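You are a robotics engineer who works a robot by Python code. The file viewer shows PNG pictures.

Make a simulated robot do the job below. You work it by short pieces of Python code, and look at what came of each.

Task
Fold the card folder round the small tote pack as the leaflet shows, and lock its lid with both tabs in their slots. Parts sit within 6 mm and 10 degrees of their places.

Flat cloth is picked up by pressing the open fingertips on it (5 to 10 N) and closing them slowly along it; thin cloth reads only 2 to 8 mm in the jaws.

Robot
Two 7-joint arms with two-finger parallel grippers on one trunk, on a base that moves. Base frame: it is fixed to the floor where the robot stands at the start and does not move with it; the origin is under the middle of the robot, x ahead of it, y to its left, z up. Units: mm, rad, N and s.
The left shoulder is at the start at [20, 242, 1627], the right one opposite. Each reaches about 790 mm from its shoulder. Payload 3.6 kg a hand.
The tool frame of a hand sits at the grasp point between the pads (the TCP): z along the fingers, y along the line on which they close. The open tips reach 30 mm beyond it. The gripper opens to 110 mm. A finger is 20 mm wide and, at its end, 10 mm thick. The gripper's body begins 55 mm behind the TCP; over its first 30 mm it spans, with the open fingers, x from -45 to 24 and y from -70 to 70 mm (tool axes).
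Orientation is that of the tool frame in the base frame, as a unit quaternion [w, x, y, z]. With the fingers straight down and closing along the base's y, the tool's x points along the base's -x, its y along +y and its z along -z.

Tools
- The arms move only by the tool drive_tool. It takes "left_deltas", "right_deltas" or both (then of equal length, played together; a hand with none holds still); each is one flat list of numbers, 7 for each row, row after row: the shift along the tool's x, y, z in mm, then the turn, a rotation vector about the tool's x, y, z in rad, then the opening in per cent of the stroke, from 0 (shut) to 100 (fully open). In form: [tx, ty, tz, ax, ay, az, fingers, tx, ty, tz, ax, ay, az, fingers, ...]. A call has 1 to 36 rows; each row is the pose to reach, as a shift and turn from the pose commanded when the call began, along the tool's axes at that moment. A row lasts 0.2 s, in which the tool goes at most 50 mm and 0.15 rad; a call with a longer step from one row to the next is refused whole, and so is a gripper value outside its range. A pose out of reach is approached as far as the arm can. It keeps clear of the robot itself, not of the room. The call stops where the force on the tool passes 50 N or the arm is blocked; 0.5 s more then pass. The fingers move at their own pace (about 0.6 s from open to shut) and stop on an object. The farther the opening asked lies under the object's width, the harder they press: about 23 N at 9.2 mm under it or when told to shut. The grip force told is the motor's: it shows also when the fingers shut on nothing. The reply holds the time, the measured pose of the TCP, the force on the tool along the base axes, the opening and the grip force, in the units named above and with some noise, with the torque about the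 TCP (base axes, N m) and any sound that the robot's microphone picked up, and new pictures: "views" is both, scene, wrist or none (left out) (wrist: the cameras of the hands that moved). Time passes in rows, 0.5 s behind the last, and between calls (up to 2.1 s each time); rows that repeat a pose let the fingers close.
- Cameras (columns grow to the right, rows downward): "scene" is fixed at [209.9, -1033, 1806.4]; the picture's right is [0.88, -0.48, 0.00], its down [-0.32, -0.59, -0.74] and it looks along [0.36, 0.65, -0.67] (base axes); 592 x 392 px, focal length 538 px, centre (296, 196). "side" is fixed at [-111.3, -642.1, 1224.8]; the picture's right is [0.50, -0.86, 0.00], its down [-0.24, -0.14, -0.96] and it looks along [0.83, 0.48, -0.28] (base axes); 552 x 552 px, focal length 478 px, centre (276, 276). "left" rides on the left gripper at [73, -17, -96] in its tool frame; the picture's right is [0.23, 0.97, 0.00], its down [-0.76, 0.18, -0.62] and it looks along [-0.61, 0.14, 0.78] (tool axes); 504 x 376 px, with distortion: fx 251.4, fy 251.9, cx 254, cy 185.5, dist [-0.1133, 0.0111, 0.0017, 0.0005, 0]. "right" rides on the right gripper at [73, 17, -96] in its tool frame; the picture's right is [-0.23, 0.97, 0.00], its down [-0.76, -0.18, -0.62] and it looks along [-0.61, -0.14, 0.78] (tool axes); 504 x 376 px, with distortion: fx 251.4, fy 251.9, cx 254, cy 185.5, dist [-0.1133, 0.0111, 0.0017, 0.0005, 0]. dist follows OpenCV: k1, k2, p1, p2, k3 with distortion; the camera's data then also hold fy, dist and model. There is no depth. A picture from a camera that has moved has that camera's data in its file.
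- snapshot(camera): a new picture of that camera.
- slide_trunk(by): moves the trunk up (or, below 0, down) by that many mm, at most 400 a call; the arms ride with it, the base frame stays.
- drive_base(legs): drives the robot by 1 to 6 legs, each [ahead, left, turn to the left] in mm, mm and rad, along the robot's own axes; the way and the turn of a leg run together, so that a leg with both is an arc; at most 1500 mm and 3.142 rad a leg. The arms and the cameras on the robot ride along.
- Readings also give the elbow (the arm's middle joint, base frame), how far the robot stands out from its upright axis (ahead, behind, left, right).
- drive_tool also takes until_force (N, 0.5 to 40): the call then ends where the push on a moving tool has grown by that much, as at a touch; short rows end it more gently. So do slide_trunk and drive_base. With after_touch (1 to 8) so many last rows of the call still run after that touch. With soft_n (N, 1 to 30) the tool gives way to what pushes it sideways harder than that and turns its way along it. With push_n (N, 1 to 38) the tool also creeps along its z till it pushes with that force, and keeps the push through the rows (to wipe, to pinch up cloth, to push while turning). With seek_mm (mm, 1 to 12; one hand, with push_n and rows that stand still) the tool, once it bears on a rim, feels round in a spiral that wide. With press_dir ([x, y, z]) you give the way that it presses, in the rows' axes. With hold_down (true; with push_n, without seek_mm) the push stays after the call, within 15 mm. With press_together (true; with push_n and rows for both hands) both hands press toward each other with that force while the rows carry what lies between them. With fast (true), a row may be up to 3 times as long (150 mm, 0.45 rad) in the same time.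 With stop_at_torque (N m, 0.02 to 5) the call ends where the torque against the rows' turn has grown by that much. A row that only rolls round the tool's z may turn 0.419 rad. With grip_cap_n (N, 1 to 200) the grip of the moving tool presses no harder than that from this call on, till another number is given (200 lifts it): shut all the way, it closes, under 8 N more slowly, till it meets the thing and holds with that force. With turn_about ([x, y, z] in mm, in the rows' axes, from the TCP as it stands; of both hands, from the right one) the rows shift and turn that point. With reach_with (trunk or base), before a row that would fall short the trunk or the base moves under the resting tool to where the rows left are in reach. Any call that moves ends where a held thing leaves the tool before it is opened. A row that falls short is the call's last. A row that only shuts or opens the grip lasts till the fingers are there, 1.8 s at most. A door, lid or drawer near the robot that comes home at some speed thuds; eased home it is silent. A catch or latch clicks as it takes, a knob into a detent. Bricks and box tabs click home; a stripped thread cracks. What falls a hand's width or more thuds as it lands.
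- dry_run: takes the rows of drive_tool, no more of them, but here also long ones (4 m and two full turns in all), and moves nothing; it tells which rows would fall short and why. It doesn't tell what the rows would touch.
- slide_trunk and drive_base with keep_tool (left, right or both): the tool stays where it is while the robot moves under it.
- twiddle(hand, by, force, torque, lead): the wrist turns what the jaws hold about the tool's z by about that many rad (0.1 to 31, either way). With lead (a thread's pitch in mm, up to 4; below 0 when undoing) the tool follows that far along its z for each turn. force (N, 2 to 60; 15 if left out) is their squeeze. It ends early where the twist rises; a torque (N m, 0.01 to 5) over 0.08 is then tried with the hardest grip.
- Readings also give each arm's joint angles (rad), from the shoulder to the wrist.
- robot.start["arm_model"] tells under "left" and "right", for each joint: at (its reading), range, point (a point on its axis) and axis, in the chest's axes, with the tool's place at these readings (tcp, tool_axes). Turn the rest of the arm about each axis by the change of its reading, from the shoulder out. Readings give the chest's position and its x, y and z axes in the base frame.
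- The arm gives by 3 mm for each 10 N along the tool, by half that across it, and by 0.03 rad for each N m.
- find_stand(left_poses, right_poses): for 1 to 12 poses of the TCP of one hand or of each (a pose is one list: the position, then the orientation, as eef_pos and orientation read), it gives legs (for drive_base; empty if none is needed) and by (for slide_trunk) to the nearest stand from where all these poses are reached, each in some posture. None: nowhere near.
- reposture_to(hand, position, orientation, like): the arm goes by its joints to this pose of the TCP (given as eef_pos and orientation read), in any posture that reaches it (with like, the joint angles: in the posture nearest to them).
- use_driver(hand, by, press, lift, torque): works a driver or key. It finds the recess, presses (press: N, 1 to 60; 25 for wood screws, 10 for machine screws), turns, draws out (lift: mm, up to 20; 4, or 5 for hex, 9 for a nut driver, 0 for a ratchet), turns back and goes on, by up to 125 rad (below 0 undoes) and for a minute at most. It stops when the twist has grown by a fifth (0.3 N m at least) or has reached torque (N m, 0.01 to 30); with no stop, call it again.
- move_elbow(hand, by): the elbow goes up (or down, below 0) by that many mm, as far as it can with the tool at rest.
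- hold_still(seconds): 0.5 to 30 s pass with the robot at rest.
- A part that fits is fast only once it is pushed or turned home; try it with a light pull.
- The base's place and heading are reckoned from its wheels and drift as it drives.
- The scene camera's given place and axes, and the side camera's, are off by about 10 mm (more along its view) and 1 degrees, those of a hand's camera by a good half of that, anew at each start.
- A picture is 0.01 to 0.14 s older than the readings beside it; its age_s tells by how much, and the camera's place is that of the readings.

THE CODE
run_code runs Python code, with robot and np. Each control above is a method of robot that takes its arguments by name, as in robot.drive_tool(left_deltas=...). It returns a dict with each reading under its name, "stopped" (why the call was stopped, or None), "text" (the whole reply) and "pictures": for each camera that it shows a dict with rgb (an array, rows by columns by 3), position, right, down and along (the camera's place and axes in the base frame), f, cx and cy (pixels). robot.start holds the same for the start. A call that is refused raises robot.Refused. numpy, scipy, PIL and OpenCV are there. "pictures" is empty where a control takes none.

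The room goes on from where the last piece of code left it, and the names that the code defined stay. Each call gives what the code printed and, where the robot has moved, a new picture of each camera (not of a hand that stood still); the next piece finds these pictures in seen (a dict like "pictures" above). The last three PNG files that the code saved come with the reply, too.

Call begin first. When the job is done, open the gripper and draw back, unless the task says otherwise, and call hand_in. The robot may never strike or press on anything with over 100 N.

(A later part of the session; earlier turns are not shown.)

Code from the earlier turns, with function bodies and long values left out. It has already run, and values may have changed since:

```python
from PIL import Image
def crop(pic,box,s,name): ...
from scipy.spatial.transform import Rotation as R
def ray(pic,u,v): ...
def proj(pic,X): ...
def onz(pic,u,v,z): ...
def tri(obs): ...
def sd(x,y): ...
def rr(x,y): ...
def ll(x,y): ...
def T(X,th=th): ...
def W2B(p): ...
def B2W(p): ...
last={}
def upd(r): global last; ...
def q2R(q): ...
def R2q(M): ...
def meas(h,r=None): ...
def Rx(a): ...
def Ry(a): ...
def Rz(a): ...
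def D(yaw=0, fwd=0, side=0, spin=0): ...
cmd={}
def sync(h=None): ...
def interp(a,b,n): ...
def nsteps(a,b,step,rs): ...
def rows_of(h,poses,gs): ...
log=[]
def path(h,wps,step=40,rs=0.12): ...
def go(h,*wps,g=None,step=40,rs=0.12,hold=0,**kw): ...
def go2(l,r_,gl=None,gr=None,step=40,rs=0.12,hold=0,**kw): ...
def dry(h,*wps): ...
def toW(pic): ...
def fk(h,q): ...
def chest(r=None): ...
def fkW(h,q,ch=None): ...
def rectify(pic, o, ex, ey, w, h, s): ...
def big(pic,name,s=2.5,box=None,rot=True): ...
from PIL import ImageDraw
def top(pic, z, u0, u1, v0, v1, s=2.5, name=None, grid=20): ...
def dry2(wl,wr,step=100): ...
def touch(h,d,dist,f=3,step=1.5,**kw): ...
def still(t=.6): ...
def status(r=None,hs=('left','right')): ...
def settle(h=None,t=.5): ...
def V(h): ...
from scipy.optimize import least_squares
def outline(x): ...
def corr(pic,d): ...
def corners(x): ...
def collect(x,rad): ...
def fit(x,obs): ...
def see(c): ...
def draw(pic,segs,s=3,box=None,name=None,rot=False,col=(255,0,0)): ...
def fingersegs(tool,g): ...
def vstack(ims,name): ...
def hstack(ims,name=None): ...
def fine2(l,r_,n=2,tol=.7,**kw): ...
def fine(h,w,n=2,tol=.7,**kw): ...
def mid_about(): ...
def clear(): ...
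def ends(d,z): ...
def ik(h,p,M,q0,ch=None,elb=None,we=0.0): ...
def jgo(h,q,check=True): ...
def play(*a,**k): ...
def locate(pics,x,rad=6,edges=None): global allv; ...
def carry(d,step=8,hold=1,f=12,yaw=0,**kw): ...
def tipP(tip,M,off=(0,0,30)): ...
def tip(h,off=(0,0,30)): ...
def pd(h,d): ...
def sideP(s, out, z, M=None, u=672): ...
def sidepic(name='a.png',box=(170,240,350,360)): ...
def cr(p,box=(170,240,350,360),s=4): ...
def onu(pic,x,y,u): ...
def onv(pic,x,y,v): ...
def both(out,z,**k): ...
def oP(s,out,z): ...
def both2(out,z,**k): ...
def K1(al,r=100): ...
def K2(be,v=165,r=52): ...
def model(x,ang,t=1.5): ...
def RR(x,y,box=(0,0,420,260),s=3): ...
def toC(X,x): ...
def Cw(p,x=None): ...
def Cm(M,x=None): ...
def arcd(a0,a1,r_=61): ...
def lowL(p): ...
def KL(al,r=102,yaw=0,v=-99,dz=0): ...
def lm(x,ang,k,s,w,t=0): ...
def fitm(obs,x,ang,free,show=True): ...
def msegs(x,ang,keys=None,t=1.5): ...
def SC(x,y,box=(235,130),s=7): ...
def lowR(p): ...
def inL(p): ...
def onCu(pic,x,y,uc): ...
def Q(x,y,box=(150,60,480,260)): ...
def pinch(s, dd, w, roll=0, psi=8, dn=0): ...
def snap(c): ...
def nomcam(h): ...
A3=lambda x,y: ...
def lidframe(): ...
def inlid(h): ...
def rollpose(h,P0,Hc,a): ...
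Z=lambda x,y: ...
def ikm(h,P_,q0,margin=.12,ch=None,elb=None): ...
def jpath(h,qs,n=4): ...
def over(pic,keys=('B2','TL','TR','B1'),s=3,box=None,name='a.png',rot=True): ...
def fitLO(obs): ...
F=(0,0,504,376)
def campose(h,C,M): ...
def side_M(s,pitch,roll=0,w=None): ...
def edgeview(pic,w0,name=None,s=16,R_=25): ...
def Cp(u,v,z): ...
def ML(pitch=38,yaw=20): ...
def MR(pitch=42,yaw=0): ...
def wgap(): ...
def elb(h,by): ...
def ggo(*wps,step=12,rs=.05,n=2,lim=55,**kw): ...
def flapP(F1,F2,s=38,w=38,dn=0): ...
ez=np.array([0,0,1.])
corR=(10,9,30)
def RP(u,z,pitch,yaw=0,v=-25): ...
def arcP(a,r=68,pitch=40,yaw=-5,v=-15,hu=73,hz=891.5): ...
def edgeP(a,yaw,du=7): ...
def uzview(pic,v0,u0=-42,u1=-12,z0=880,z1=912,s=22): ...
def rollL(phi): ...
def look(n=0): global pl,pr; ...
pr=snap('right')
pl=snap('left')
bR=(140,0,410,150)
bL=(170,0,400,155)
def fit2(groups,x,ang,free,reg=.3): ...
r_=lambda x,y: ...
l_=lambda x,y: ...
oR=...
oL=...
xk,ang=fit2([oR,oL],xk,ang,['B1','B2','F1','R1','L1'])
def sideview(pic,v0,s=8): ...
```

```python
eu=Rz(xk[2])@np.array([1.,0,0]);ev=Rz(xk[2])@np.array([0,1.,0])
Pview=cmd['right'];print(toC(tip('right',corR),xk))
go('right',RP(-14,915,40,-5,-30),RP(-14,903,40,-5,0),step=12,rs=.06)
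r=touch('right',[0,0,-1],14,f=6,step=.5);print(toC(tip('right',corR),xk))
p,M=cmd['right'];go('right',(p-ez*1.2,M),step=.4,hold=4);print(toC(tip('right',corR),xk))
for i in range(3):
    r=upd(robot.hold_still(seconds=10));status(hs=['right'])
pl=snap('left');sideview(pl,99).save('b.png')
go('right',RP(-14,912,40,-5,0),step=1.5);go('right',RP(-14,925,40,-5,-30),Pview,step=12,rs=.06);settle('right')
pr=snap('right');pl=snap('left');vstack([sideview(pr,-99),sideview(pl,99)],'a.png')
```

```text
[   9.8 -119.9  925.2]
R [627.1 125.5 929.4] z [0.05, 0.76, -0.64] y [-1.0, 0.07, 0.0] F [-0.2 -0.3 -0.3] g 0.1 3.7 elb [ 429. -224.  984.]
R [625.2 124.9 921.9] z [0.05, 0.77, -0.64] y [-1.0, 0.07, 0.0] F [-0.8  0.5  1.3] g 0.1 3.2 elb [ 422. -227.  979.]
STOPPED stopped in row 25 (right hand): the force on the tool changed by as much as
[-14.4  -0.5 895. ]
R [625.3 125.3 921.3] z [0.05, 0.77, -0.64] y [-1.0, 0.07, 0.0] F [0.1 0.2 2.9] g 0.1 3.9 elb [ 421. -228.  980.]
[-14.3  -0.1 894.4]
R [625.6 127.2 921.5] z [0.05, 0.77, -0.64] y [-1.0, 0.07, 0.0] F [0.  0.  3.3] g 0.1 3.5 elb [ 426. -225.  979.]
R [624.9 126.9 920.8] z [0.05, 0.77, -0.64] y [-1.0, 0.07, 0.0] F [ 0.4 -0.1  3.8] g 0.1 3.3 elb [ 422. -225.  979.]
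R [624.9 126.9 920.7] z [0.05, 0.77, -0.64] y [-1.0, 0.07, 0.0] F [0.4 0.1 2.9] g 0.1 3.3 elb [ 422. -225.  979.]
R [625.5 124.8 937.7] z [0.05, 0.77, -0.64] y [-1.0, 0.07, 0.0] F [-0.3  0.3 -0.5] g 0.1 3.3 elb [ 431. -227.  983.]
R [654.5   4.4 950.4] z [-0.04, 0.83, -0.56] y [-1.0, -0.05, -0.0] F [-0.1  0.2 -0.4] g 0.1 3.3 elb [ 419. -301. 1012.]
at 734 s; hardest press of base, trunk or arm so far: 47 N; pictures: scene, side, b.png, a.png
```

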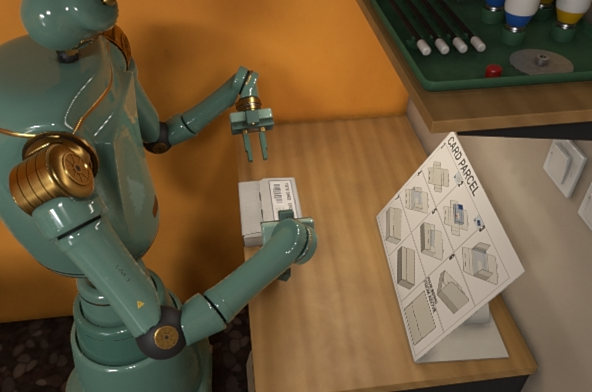

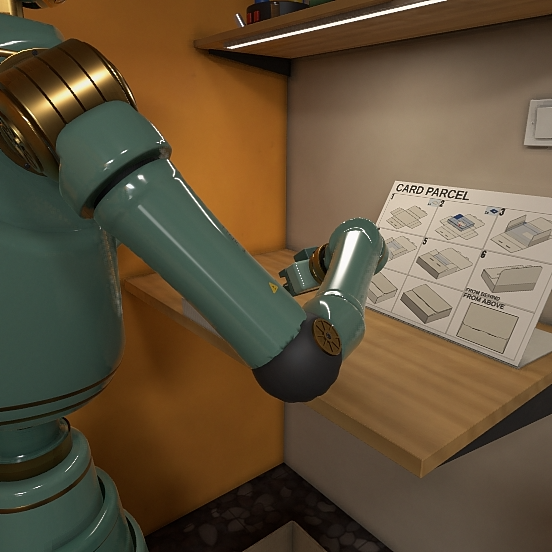

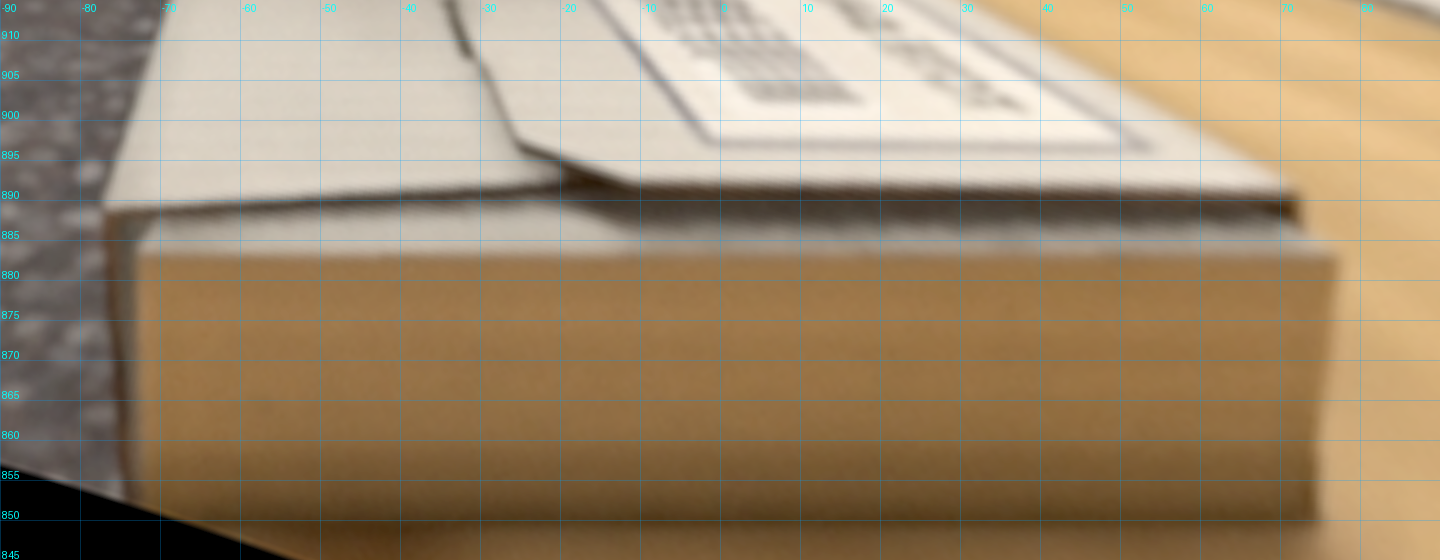

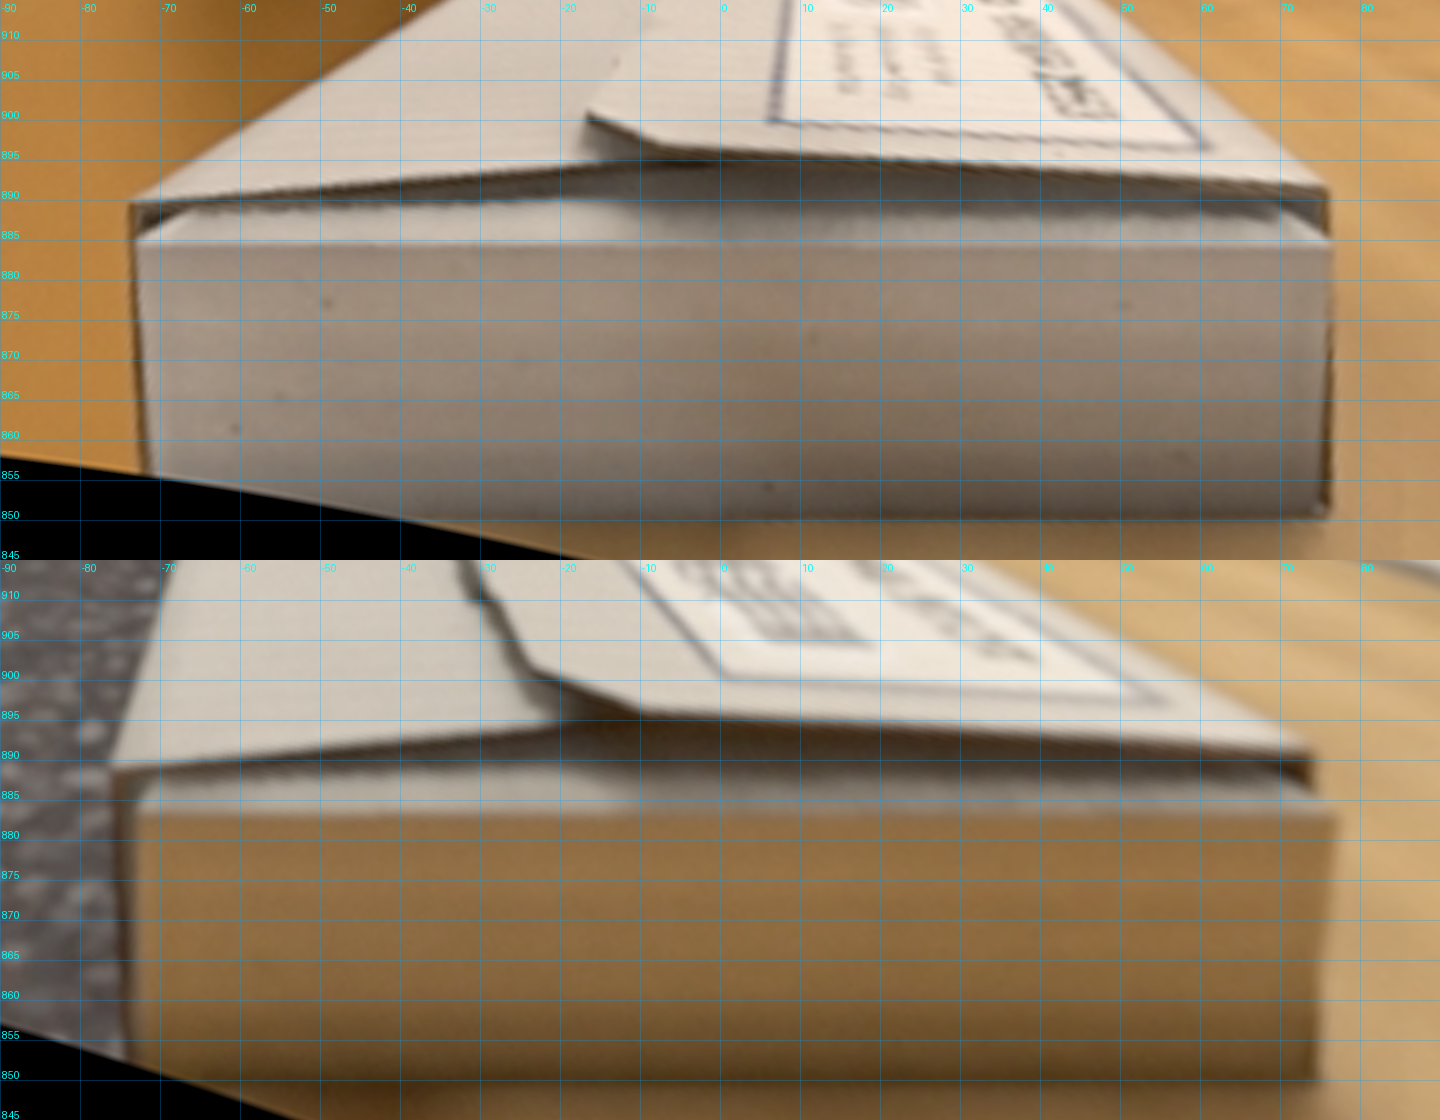

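```python
up_=(-10,0,30)
def SL(v,z=880,u=0): return tipP(Cp(u,v,z),ML(40,0),up_)
def SR(v,z=880,u=0): return tipP(Cp(u,-v,z),MR(40,0),up_)
go('right',SR(118,900),SR(114),g=22,step=10,rs=.06,until_force=3)
ggo(SL(120,925),SL(116,900),SL(114),step=9,rs=.05,lim=50,gl=22,until_force=3);clear()
fine('left',SL(114),until_force=3);fine('right',SR(114),until_force=3)
print(toC(tip('left',up_),xk),toC(tip('right',up_),xk))
pr=snap('right');pl=snap('left');big(pr,'a.png',2);big(pl,'b.png',2)
```

```text
R [635.4   1.3 892.5] z [-0.02, 0.76, -0.64] y [-1.0, -0.02, 0.01] F [-0.3 -0.1 -0.4] g 24.0 0.0 elb [ 399. -302.  997.]
[340. 411. 947.] 70; [350. 415. 951.] 67; [350. 415. 951.] 68; [347. 403. 947.] 72; [346. 391. 945.] 72; [347. 391. 943.] 75; 
L [628.2 286.3 892.1] z [0.02, -0.77, -0.64] y [1.0, 0.03, 0.0] F [ 0.4  0.6 -0.2] g 23.8 0.0 elb [347. 391. 943.]
left elbow rel [  98.  303. -300.] dist 319 | right elbow rel [ 148. -387. -246.] dist 415 | base [216.  89.] wall gap 75
L [628.1 286.3 892.2] z [0.02, -0.77, -0.64] y [1.0, 0.03, 0.0] F [ 0.   0.2 -0.1] g 23.8 0.0 elb [347. 391. 943.]
R [636.8   0.3 891.1] z [-0.01, 0.77, -0.64] y [-1.0, -0.02, -0.0] F [ 0.9 -1.   0.3] g 24.0 0.2 elb [ 395. -302.  999.]
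[  0.3 114.1 880.2] [   1.9 -113.3  879.5]
at 747 s; hardest press of base, trunk or arm so far: 47 N; pictures: scene, right, left, side, a.png, b.png
```

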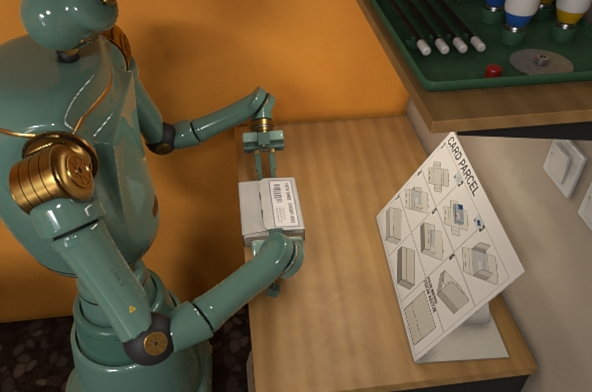

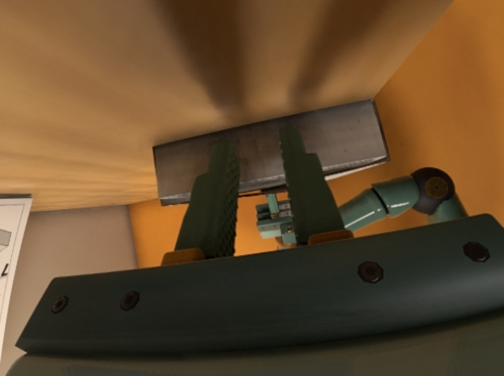

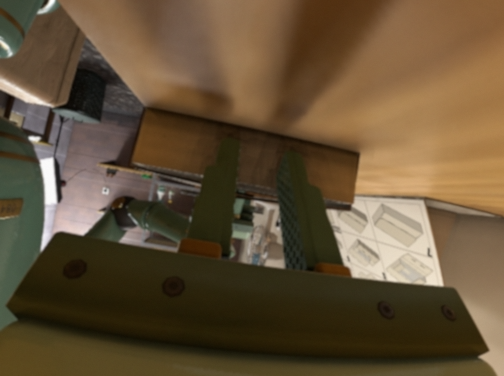

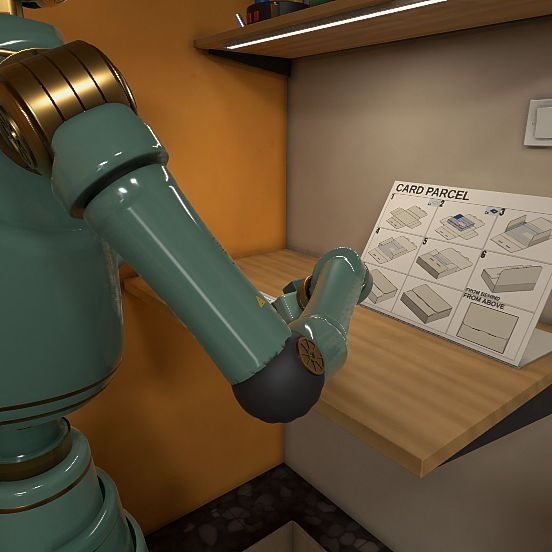

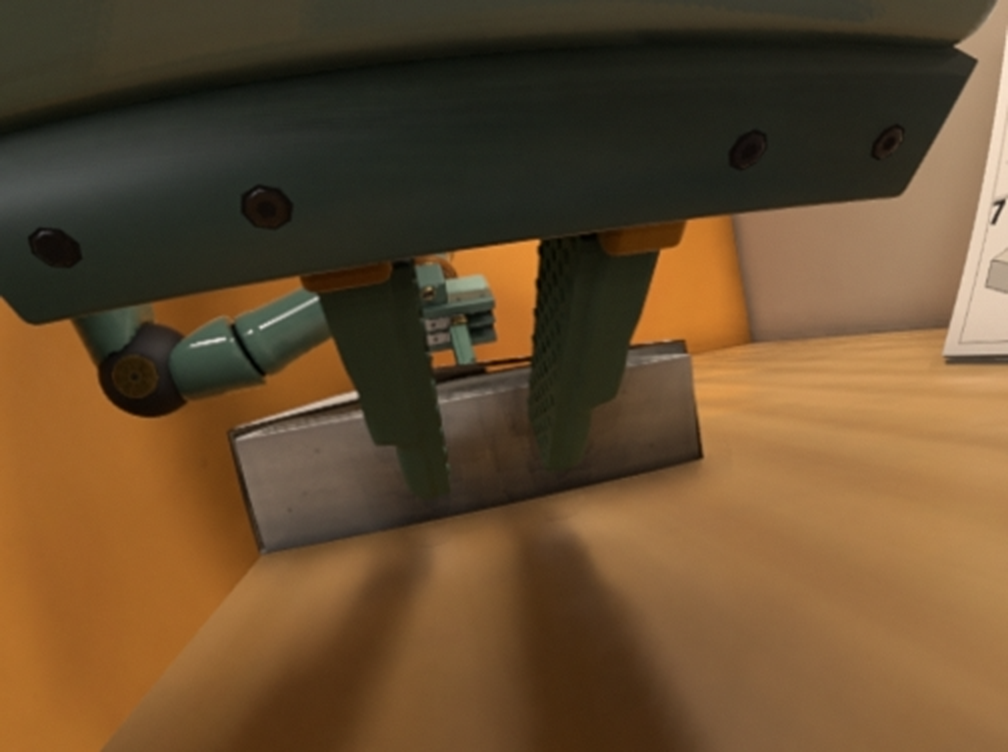

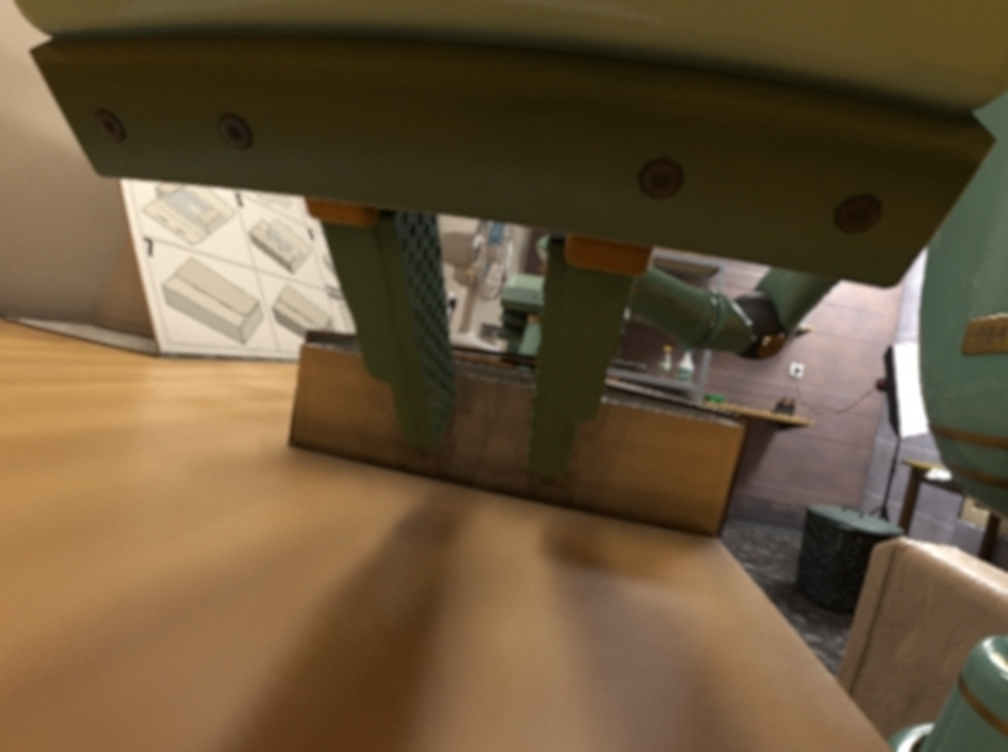

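```python
vs=list(np.arange(112,104,-2.))+list(np.arange(104,97.4,-.5))
r=play(L=[SL(v) for v in vs]+[SL(vs[-1])]*4,Rr=[SR(v) for v in vs]+[SR(vs[-1])]*4,until_force=4)
print(toC(tip('left',up_),xk),toC(tip('right',up_),xk))
pr=snap('right');pl=snap('left');vstack([sideview(pr,-99),sideview(pl,99)],'a.png')
```

```text
L [629.8 270.8 891.4] z [0.02, -0.77, -0.64] y [1.0, 0.02, 0.0] F [-0.   0.5  1.5] g 23.7 0.2 elb [349. 381. 942.]
R [634.1  14.8 892.1] z [-0.02, 0.76, -0.65] y [-1.0, -0.02, -0.0] F [-0.4 -0.9  1.1] g 24.1 0.4 elb [ 399. -294.  995.]
[  1.2  98.5 879.8] [ -0.5 -98.7 880.4]
at 751 s; hardest press of base, trunk or arm so far: 47 N; pictures: scene, right, left, side, a.png
```

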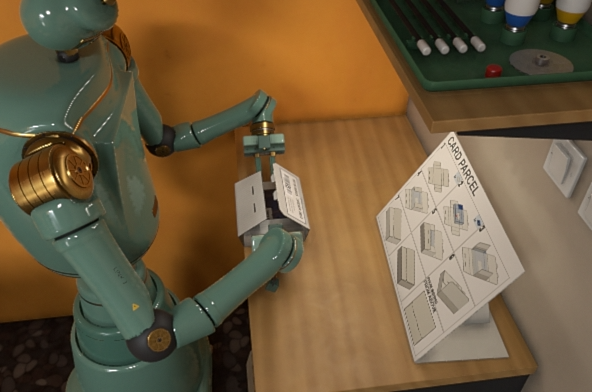

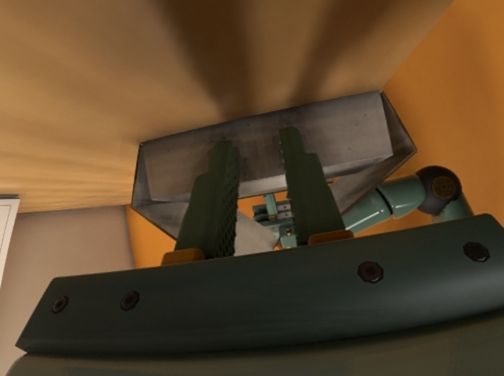

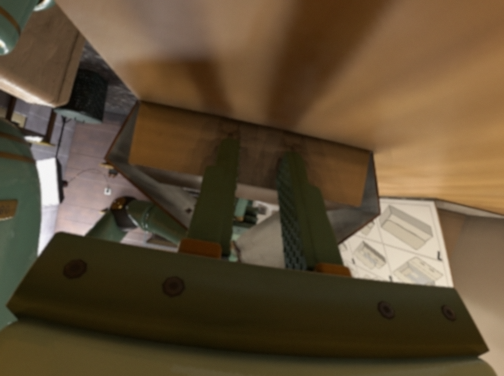

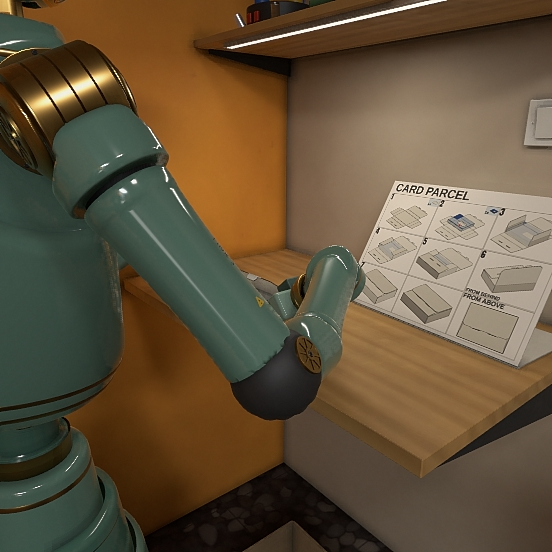

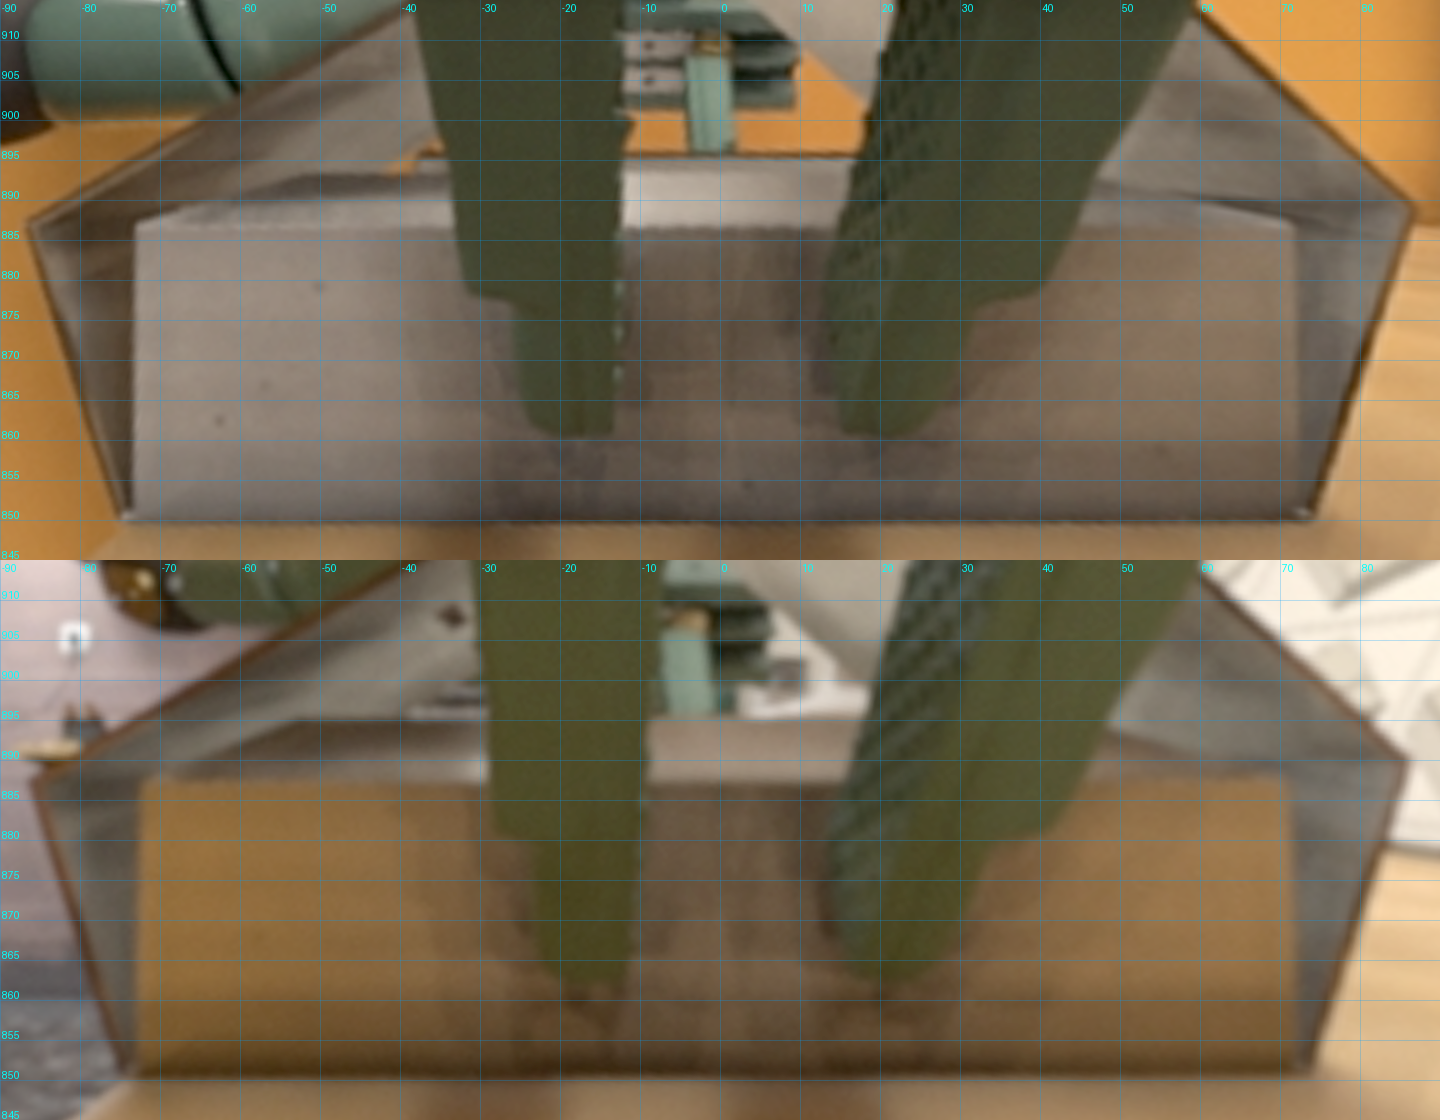

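```python
print(log[-1])
vs=list(np.arange(99,116,1.5))
r=play(L=[SL(v) for v in vs],Rr=[SR(v) for v in vs])
go('right',SR(120,900),RP(20,930,25,0,-120),step=10,rs=.06,g=5);settle('right')
pr=snap('right');pl=snap('left');big(pr,'a.png',2.5);big(pl,'b.png',2.5);sideview(pr,-99).save('c.png')
```

```text
t: 751.1
left_eef_pos: [685.6, 3.2, 891.4]
left_orientation: [0.238, 0.751, 0.507, -0.35]
left_wrist_force: [0.2, 0.5, 1.5]
left_mean force: [0.2, 0.89, 0.83]
left_wrist_torque: [-0.02, 0.01, -0.02]
left_grip_width: 23.7
left_finger_force: 0.2
left_joint angles: [0.264, 0.159, 0.14, 1.74, 1.944, -2.363, -0.471]
left_elbow: [470.4, 214.5, 942.0]
right_eef_pos: [589.5, -234.1, 892.1]
right_orientation: [0.349, -0.509, 0.751, 0.236]
right_wrist_force: [-0.7, -0.7, 1.1]
right_mean force: [-0.68, -0.96, 0.76]
right_wrist_torque: [-0.02, 0.01, 0.03]
right_grip_width: 24.1
right_finger_force: 0.4
right_joint angles: [0.518, 0.517, -0.679, 1.717, 1.785, -1.428, -0.609]
right_elbow: [252.0, -426.5, 994.8]
left joints allow a turn about the tool's z of: [2.793, -3.665]
right joints allow a turn about the tool's z of: [3.665, -2.443]
trunk travel left (down, up): [-356.0, 407.0]
robot x, y, heading: [233.1, -2.6, -0.41]
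stands out: [487.0, 301.0, 389.0, 457.0]
chest position: [262.4, -16.4, 1243.7]
chest axes: [[0.9133, -0.3944, -0.1017], [0.3964, 0.9181, 0.0], [0.0934, -0.0404, 0.9948]]
hardest press of base, trunk or arm so far: 47 N
stops so far: 4
L [629.2 289.8 890.6] z [0.02, -0.77, -0.64] y [1.0, 0.02, 0.0] F [0.5 1.1 0.3] g 23.8 0.0 elb [345. 399. 942.]
R [634.5  -2.6 892.4] z [-0.01, 0.76, -0.65] y [-1.0, -0.02, -0.0] F [ 1.1 -0.5 -0.2] g 23.9 0.1 elb [ 397. -305.  996.]
R [665.3  -0.7 952.4] z [-0.02, 0.91, -0.42] y [-1.0, -0.02, -0.0] F [ 1.  -0.4 -0.2] g 4.7 0.0 elb [ 408. -295. 1005.]
at 757 s; hardest press of base, trunk or arm so far: 47 N; pictures: scene, right, left, side, a.png, b.png, c.png
```

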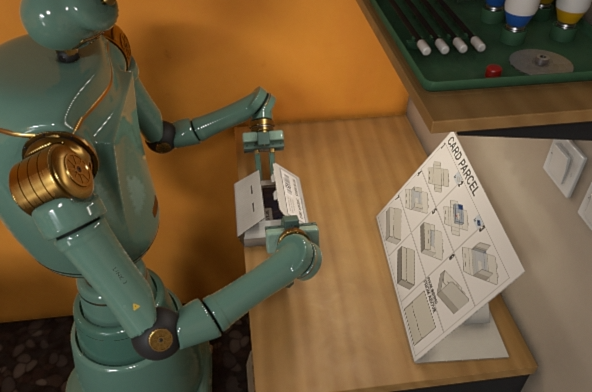

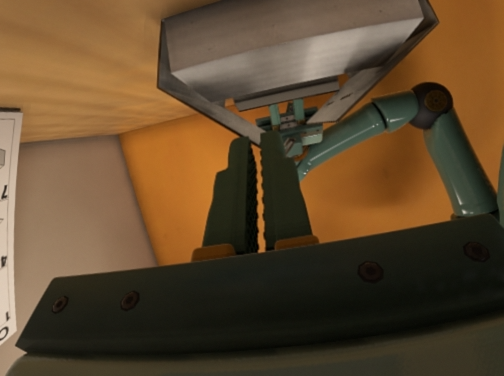

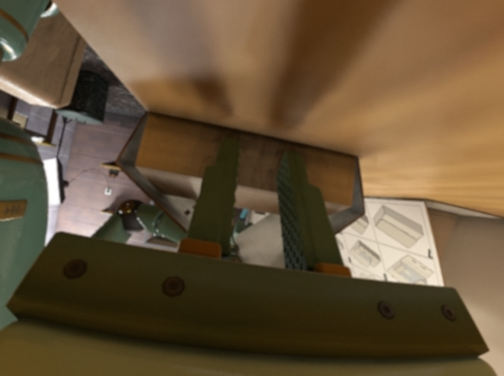

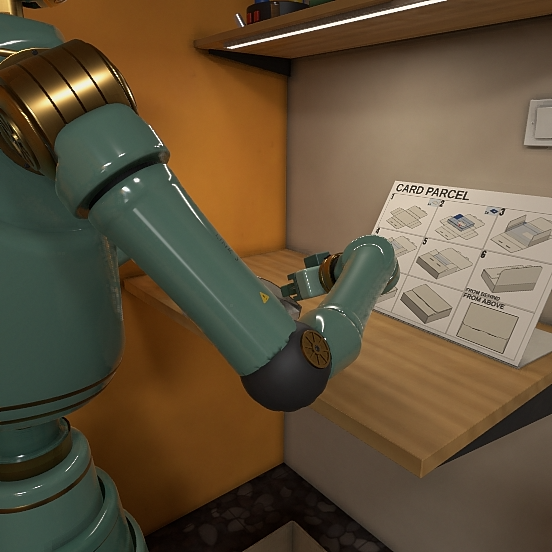

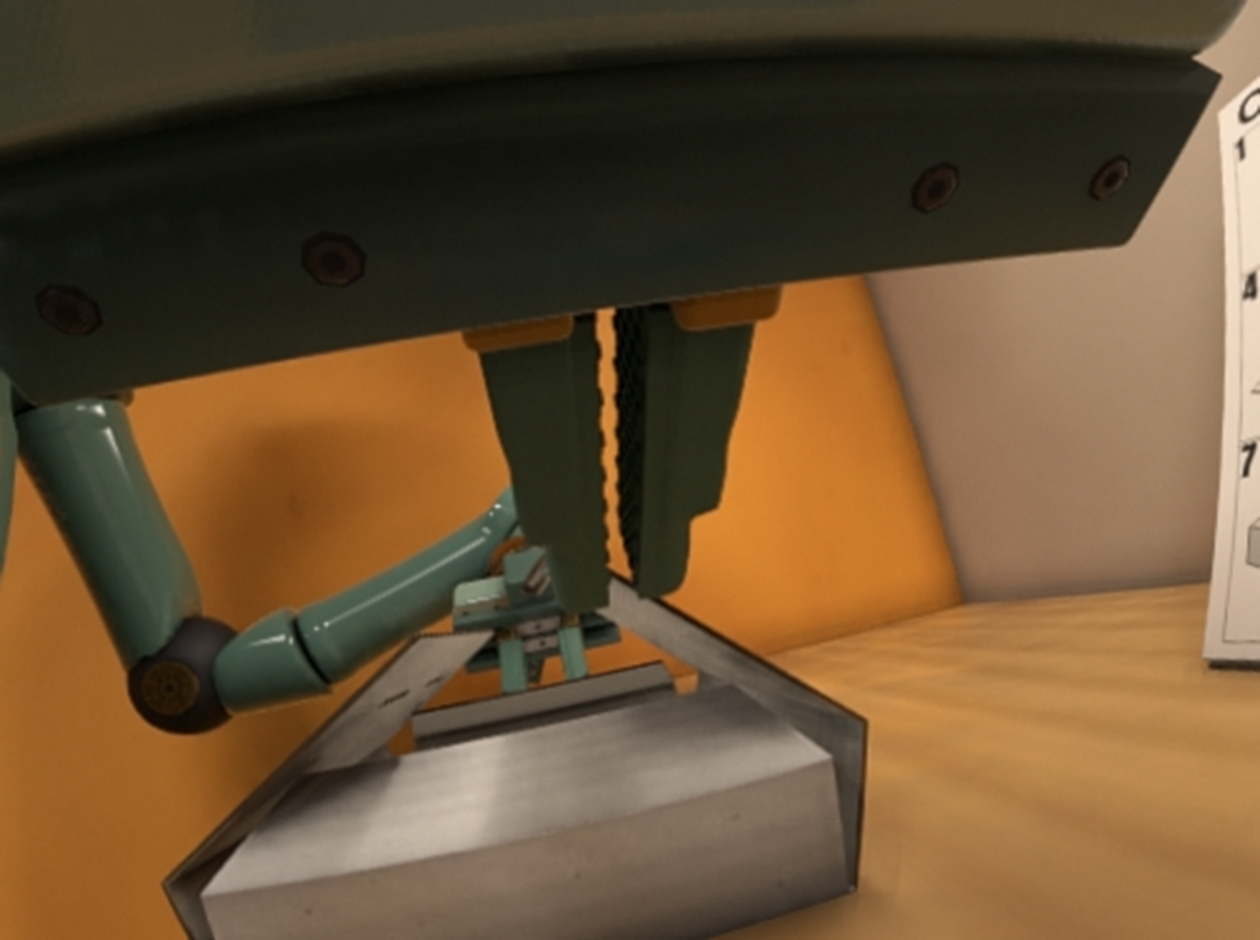

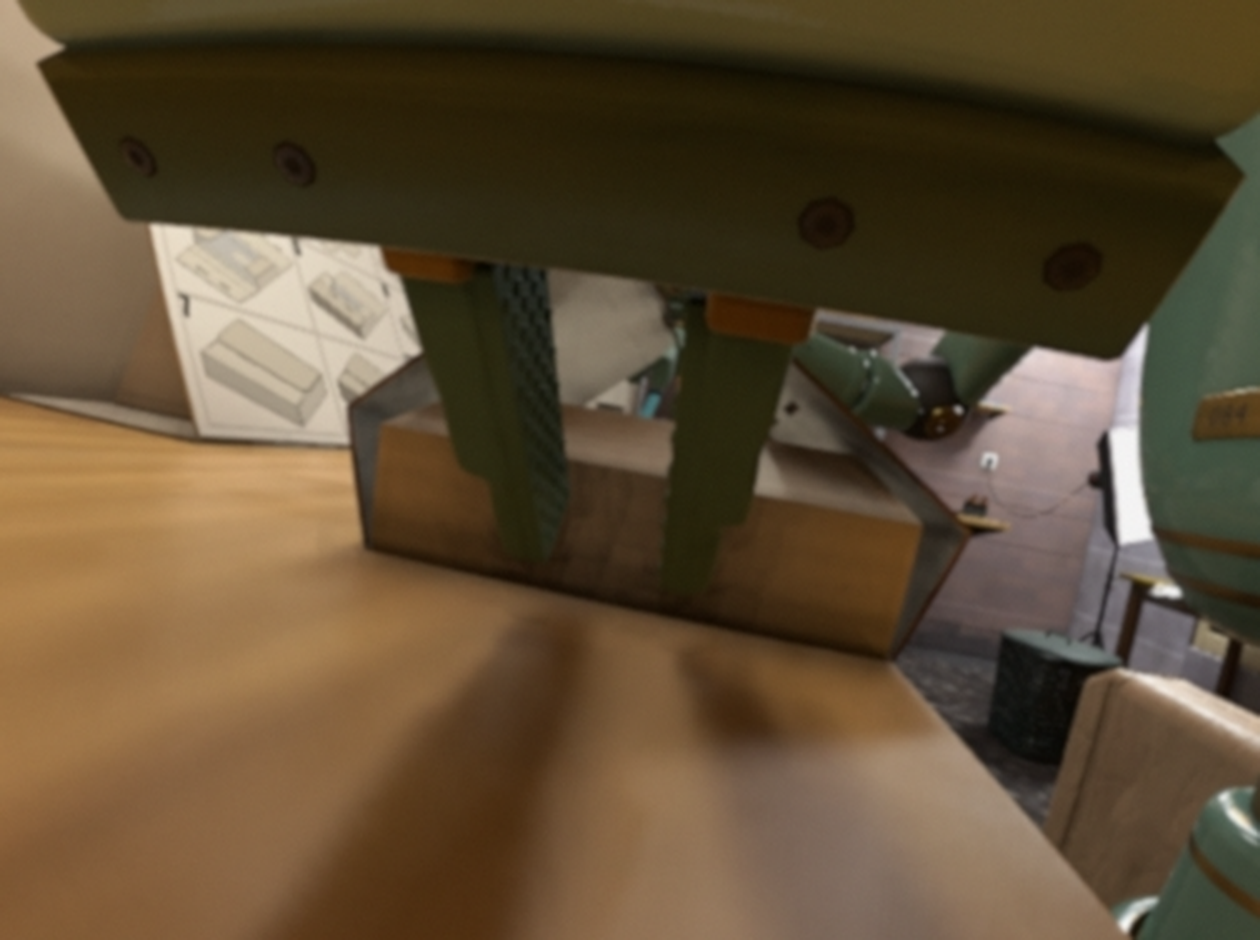

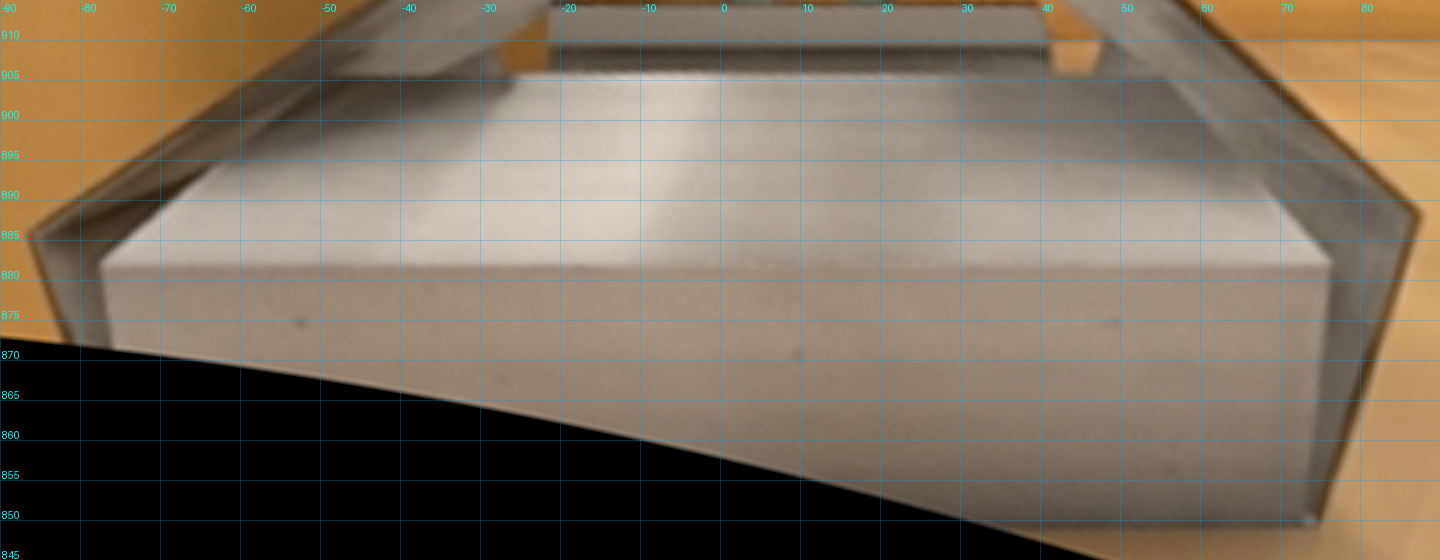

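```python
ang.update(B1=72,B2=66,F1=71,F2=79);LO=np.zeros(3);H,d_,n_,w_=lidframe();print(toC(H,xk))
M_=side_M(-1,12,0,w_);P=campose('right',H-w_*140,M_)
go('right',(P[0]-w_*130,M_),P,step=12,rs=.06,until_force=3);settle('right');clear()
pr=snap('right');big(pr,'a.png',2.5);hstack([edgeview(pr,-48.5),edgeview(pr,17.5)]).save('b.png')
# the step on the finger's back
p,M=pr['tool']
for px in[(693,520),(718,511),(686,585),(640,597)]:
    uv=RR(*px,F,2.5);q=least_squares(lambda t:proj(pr,p+M@np.array([10,t[0],t[1]]))[0]-uv,[0,0]).x;print(q.round(1))
print(last['right_grip_width'])
```

```text
[ 15.2  -0.  953.8]
R [ 665.4  113.5 1004.8] z [-0.02, 0.98, -0.21] y [-1.0, -0.02, -0.0] F [-1.  -0.2  0. ] g 4.7 0.1 elb [ 429. -224.  984.]
left elbow rel [  97.  311. -302.] dist 326 | right elbow rel [ 181. -311. -260.] dist 360 | base [216.  89.] wall gap 72
Traceback (most recent call last):
  File "code143", line 6, in <module>
    p,M=pr['tool']
        ~~^^^^^^^^
KeyError: 'tool'
at 765 s; hardest press of base, trunk or arm so far: 47 N; pictures: scene, right, side, a.png, b.png
```

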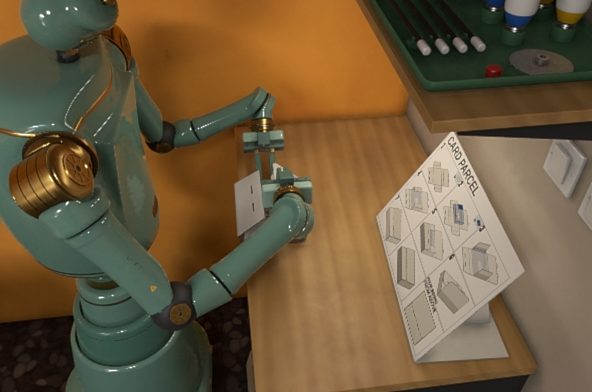

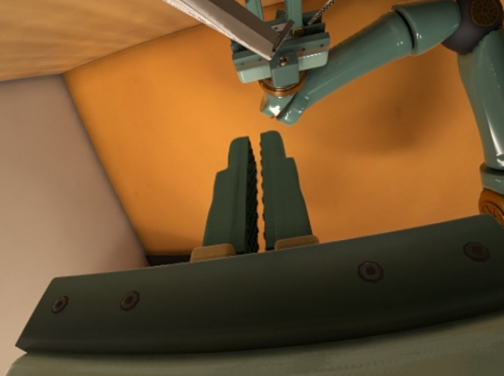

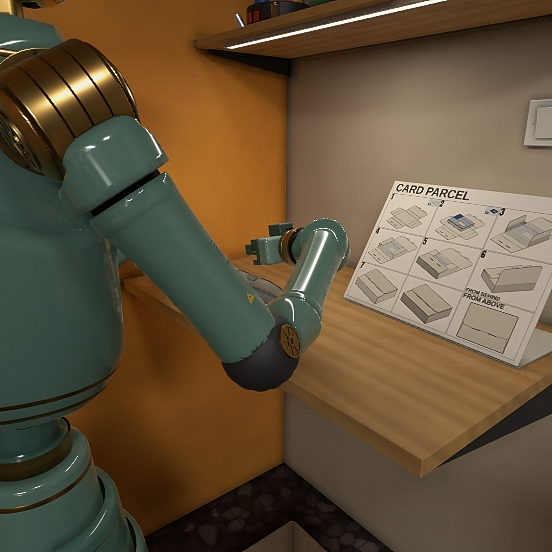

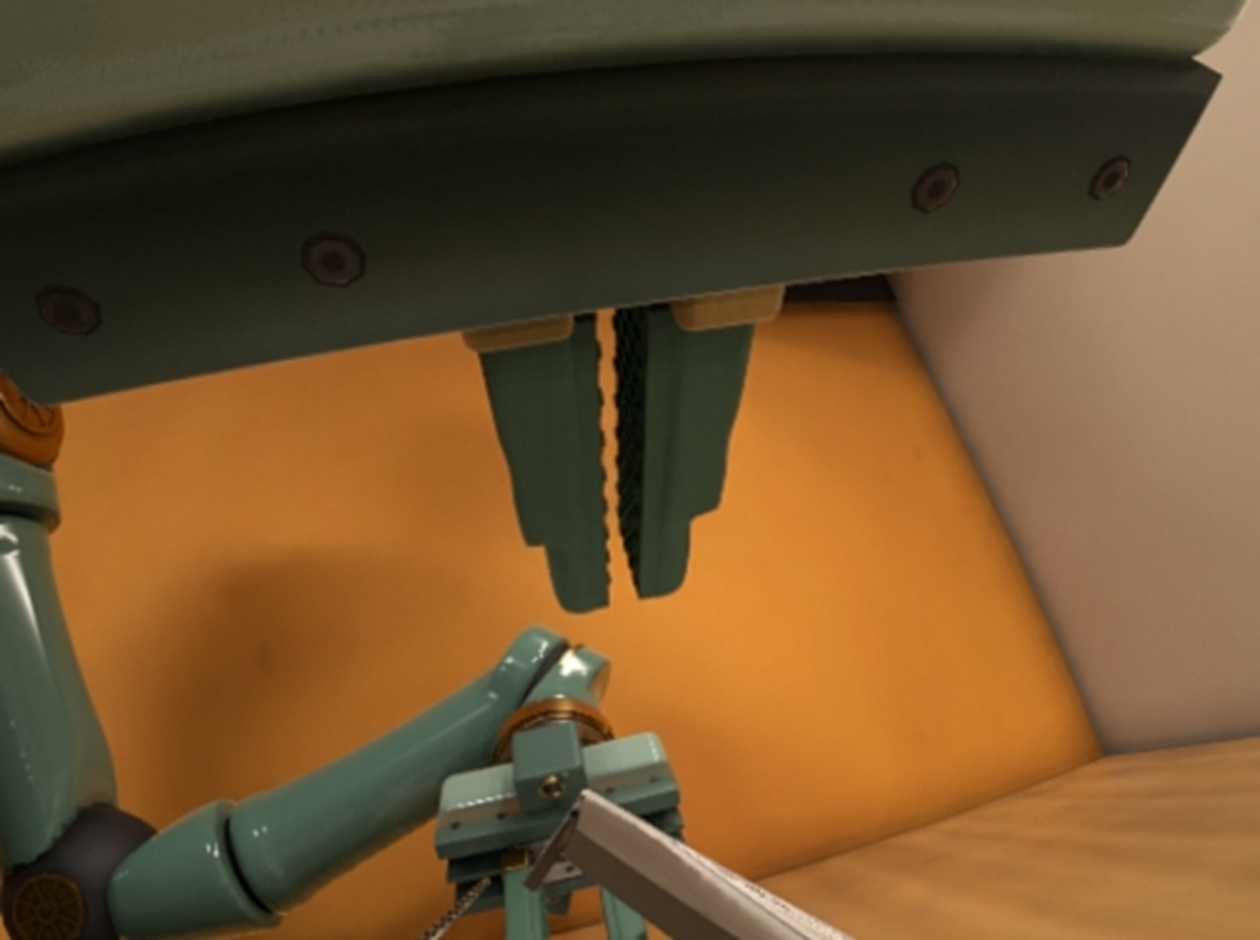

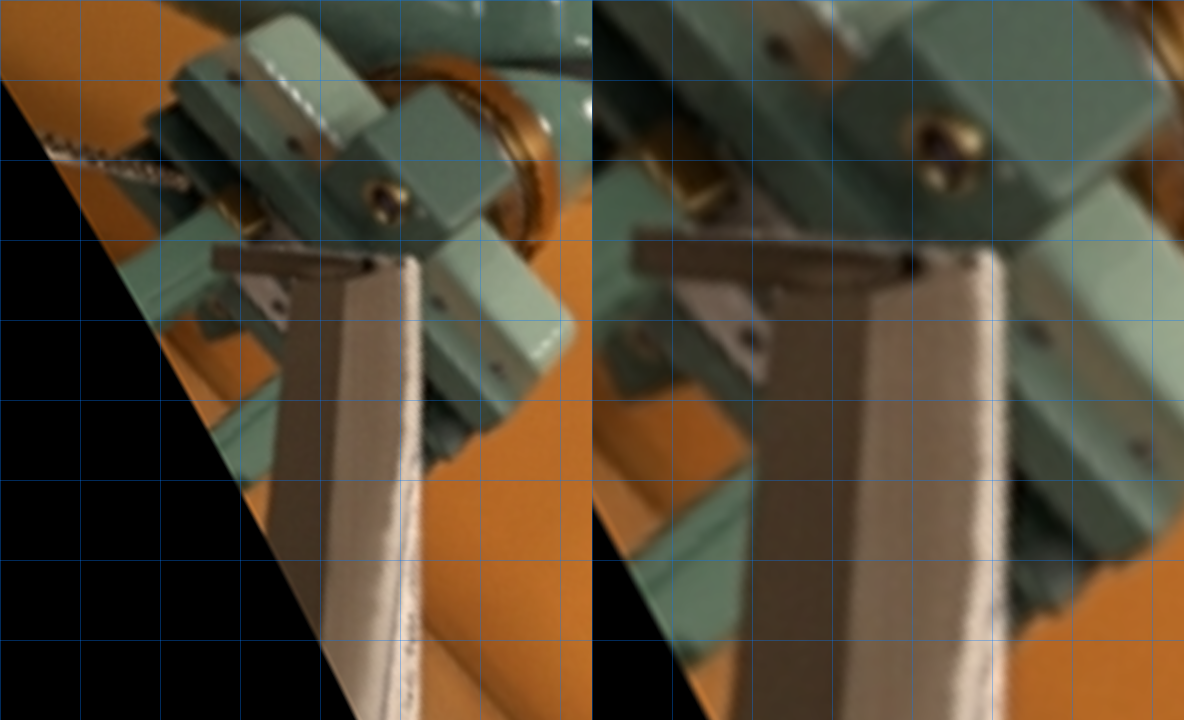

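```python
p,M=meas('right')
for px in[(693,520),(718,511),(686,585),(640,597),(546,546),(526,545),(608,605),(745,370)]:
    uv=RR(*px,F,2.5);q=least_squares(lambda t:proj(pr,p+M@np.array([10,t[0],t[1]]))[0]-uv,[0,0]).x;print(px,q.round(1))
print(last['right_grip_width'])
def VP(u,z,pitch=90,v=0): return tipP(Cp(u,v,z),MR(pitch,0),(0,0,30))
dry('right',VP(0,1000,40),VP(0,985,90),VP(-4,882,90))
qR=np.array(last['right_joint angles'])
for P in(VP(0,985,60),VP(0,985,80),VP(0,985,90),VP(-4,882,90)):
    q,e=ik('right',*P,qR);pts=fkW('right',q)[2];print(q.round(2),round(e,3),pts[3].round(),pts[5].round());qR=q
```

```text
(693, 520) [-12.   6.]
(718, 511) [-16.7   4.7]
(686, 585) [-12.7  31.1]
(640, 597) [-2.5 32. ]
(546, 546) [15.1  5. ]
(526, 545) [18.5  3.4]
(608, 605) [ 4.6 32.6]
(745, 370) [-16.6 -29.7]
4.7
every row is in reach
[ 1.1  0.3 -1.   1.8  1.8 -1.8  0.2] 0.0 [ 524. -215. 1075.] [ 634.   33. 1176.]
[ 1.3  0.1 -1.3  1.6  1.9 -2.   0.5] 0.0 [ 562. -169. 1139.] [ 633.  105. 1202.]
[ 1.4  0.  -1.4  1.5  2.  -2.1  0.6] 0.0 [ 570. -138. 1169.] [ 632.  143. 1205.]
[ 1.2  0.  -1.4  1.4  1.7 -2.   0.4] 0.0 [ 547. -135. 1105.] [ 628.  143. 1102.]
at 765 s; hardest press of base, trunk or arm so far: 47 N; pictures: scene, side
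```

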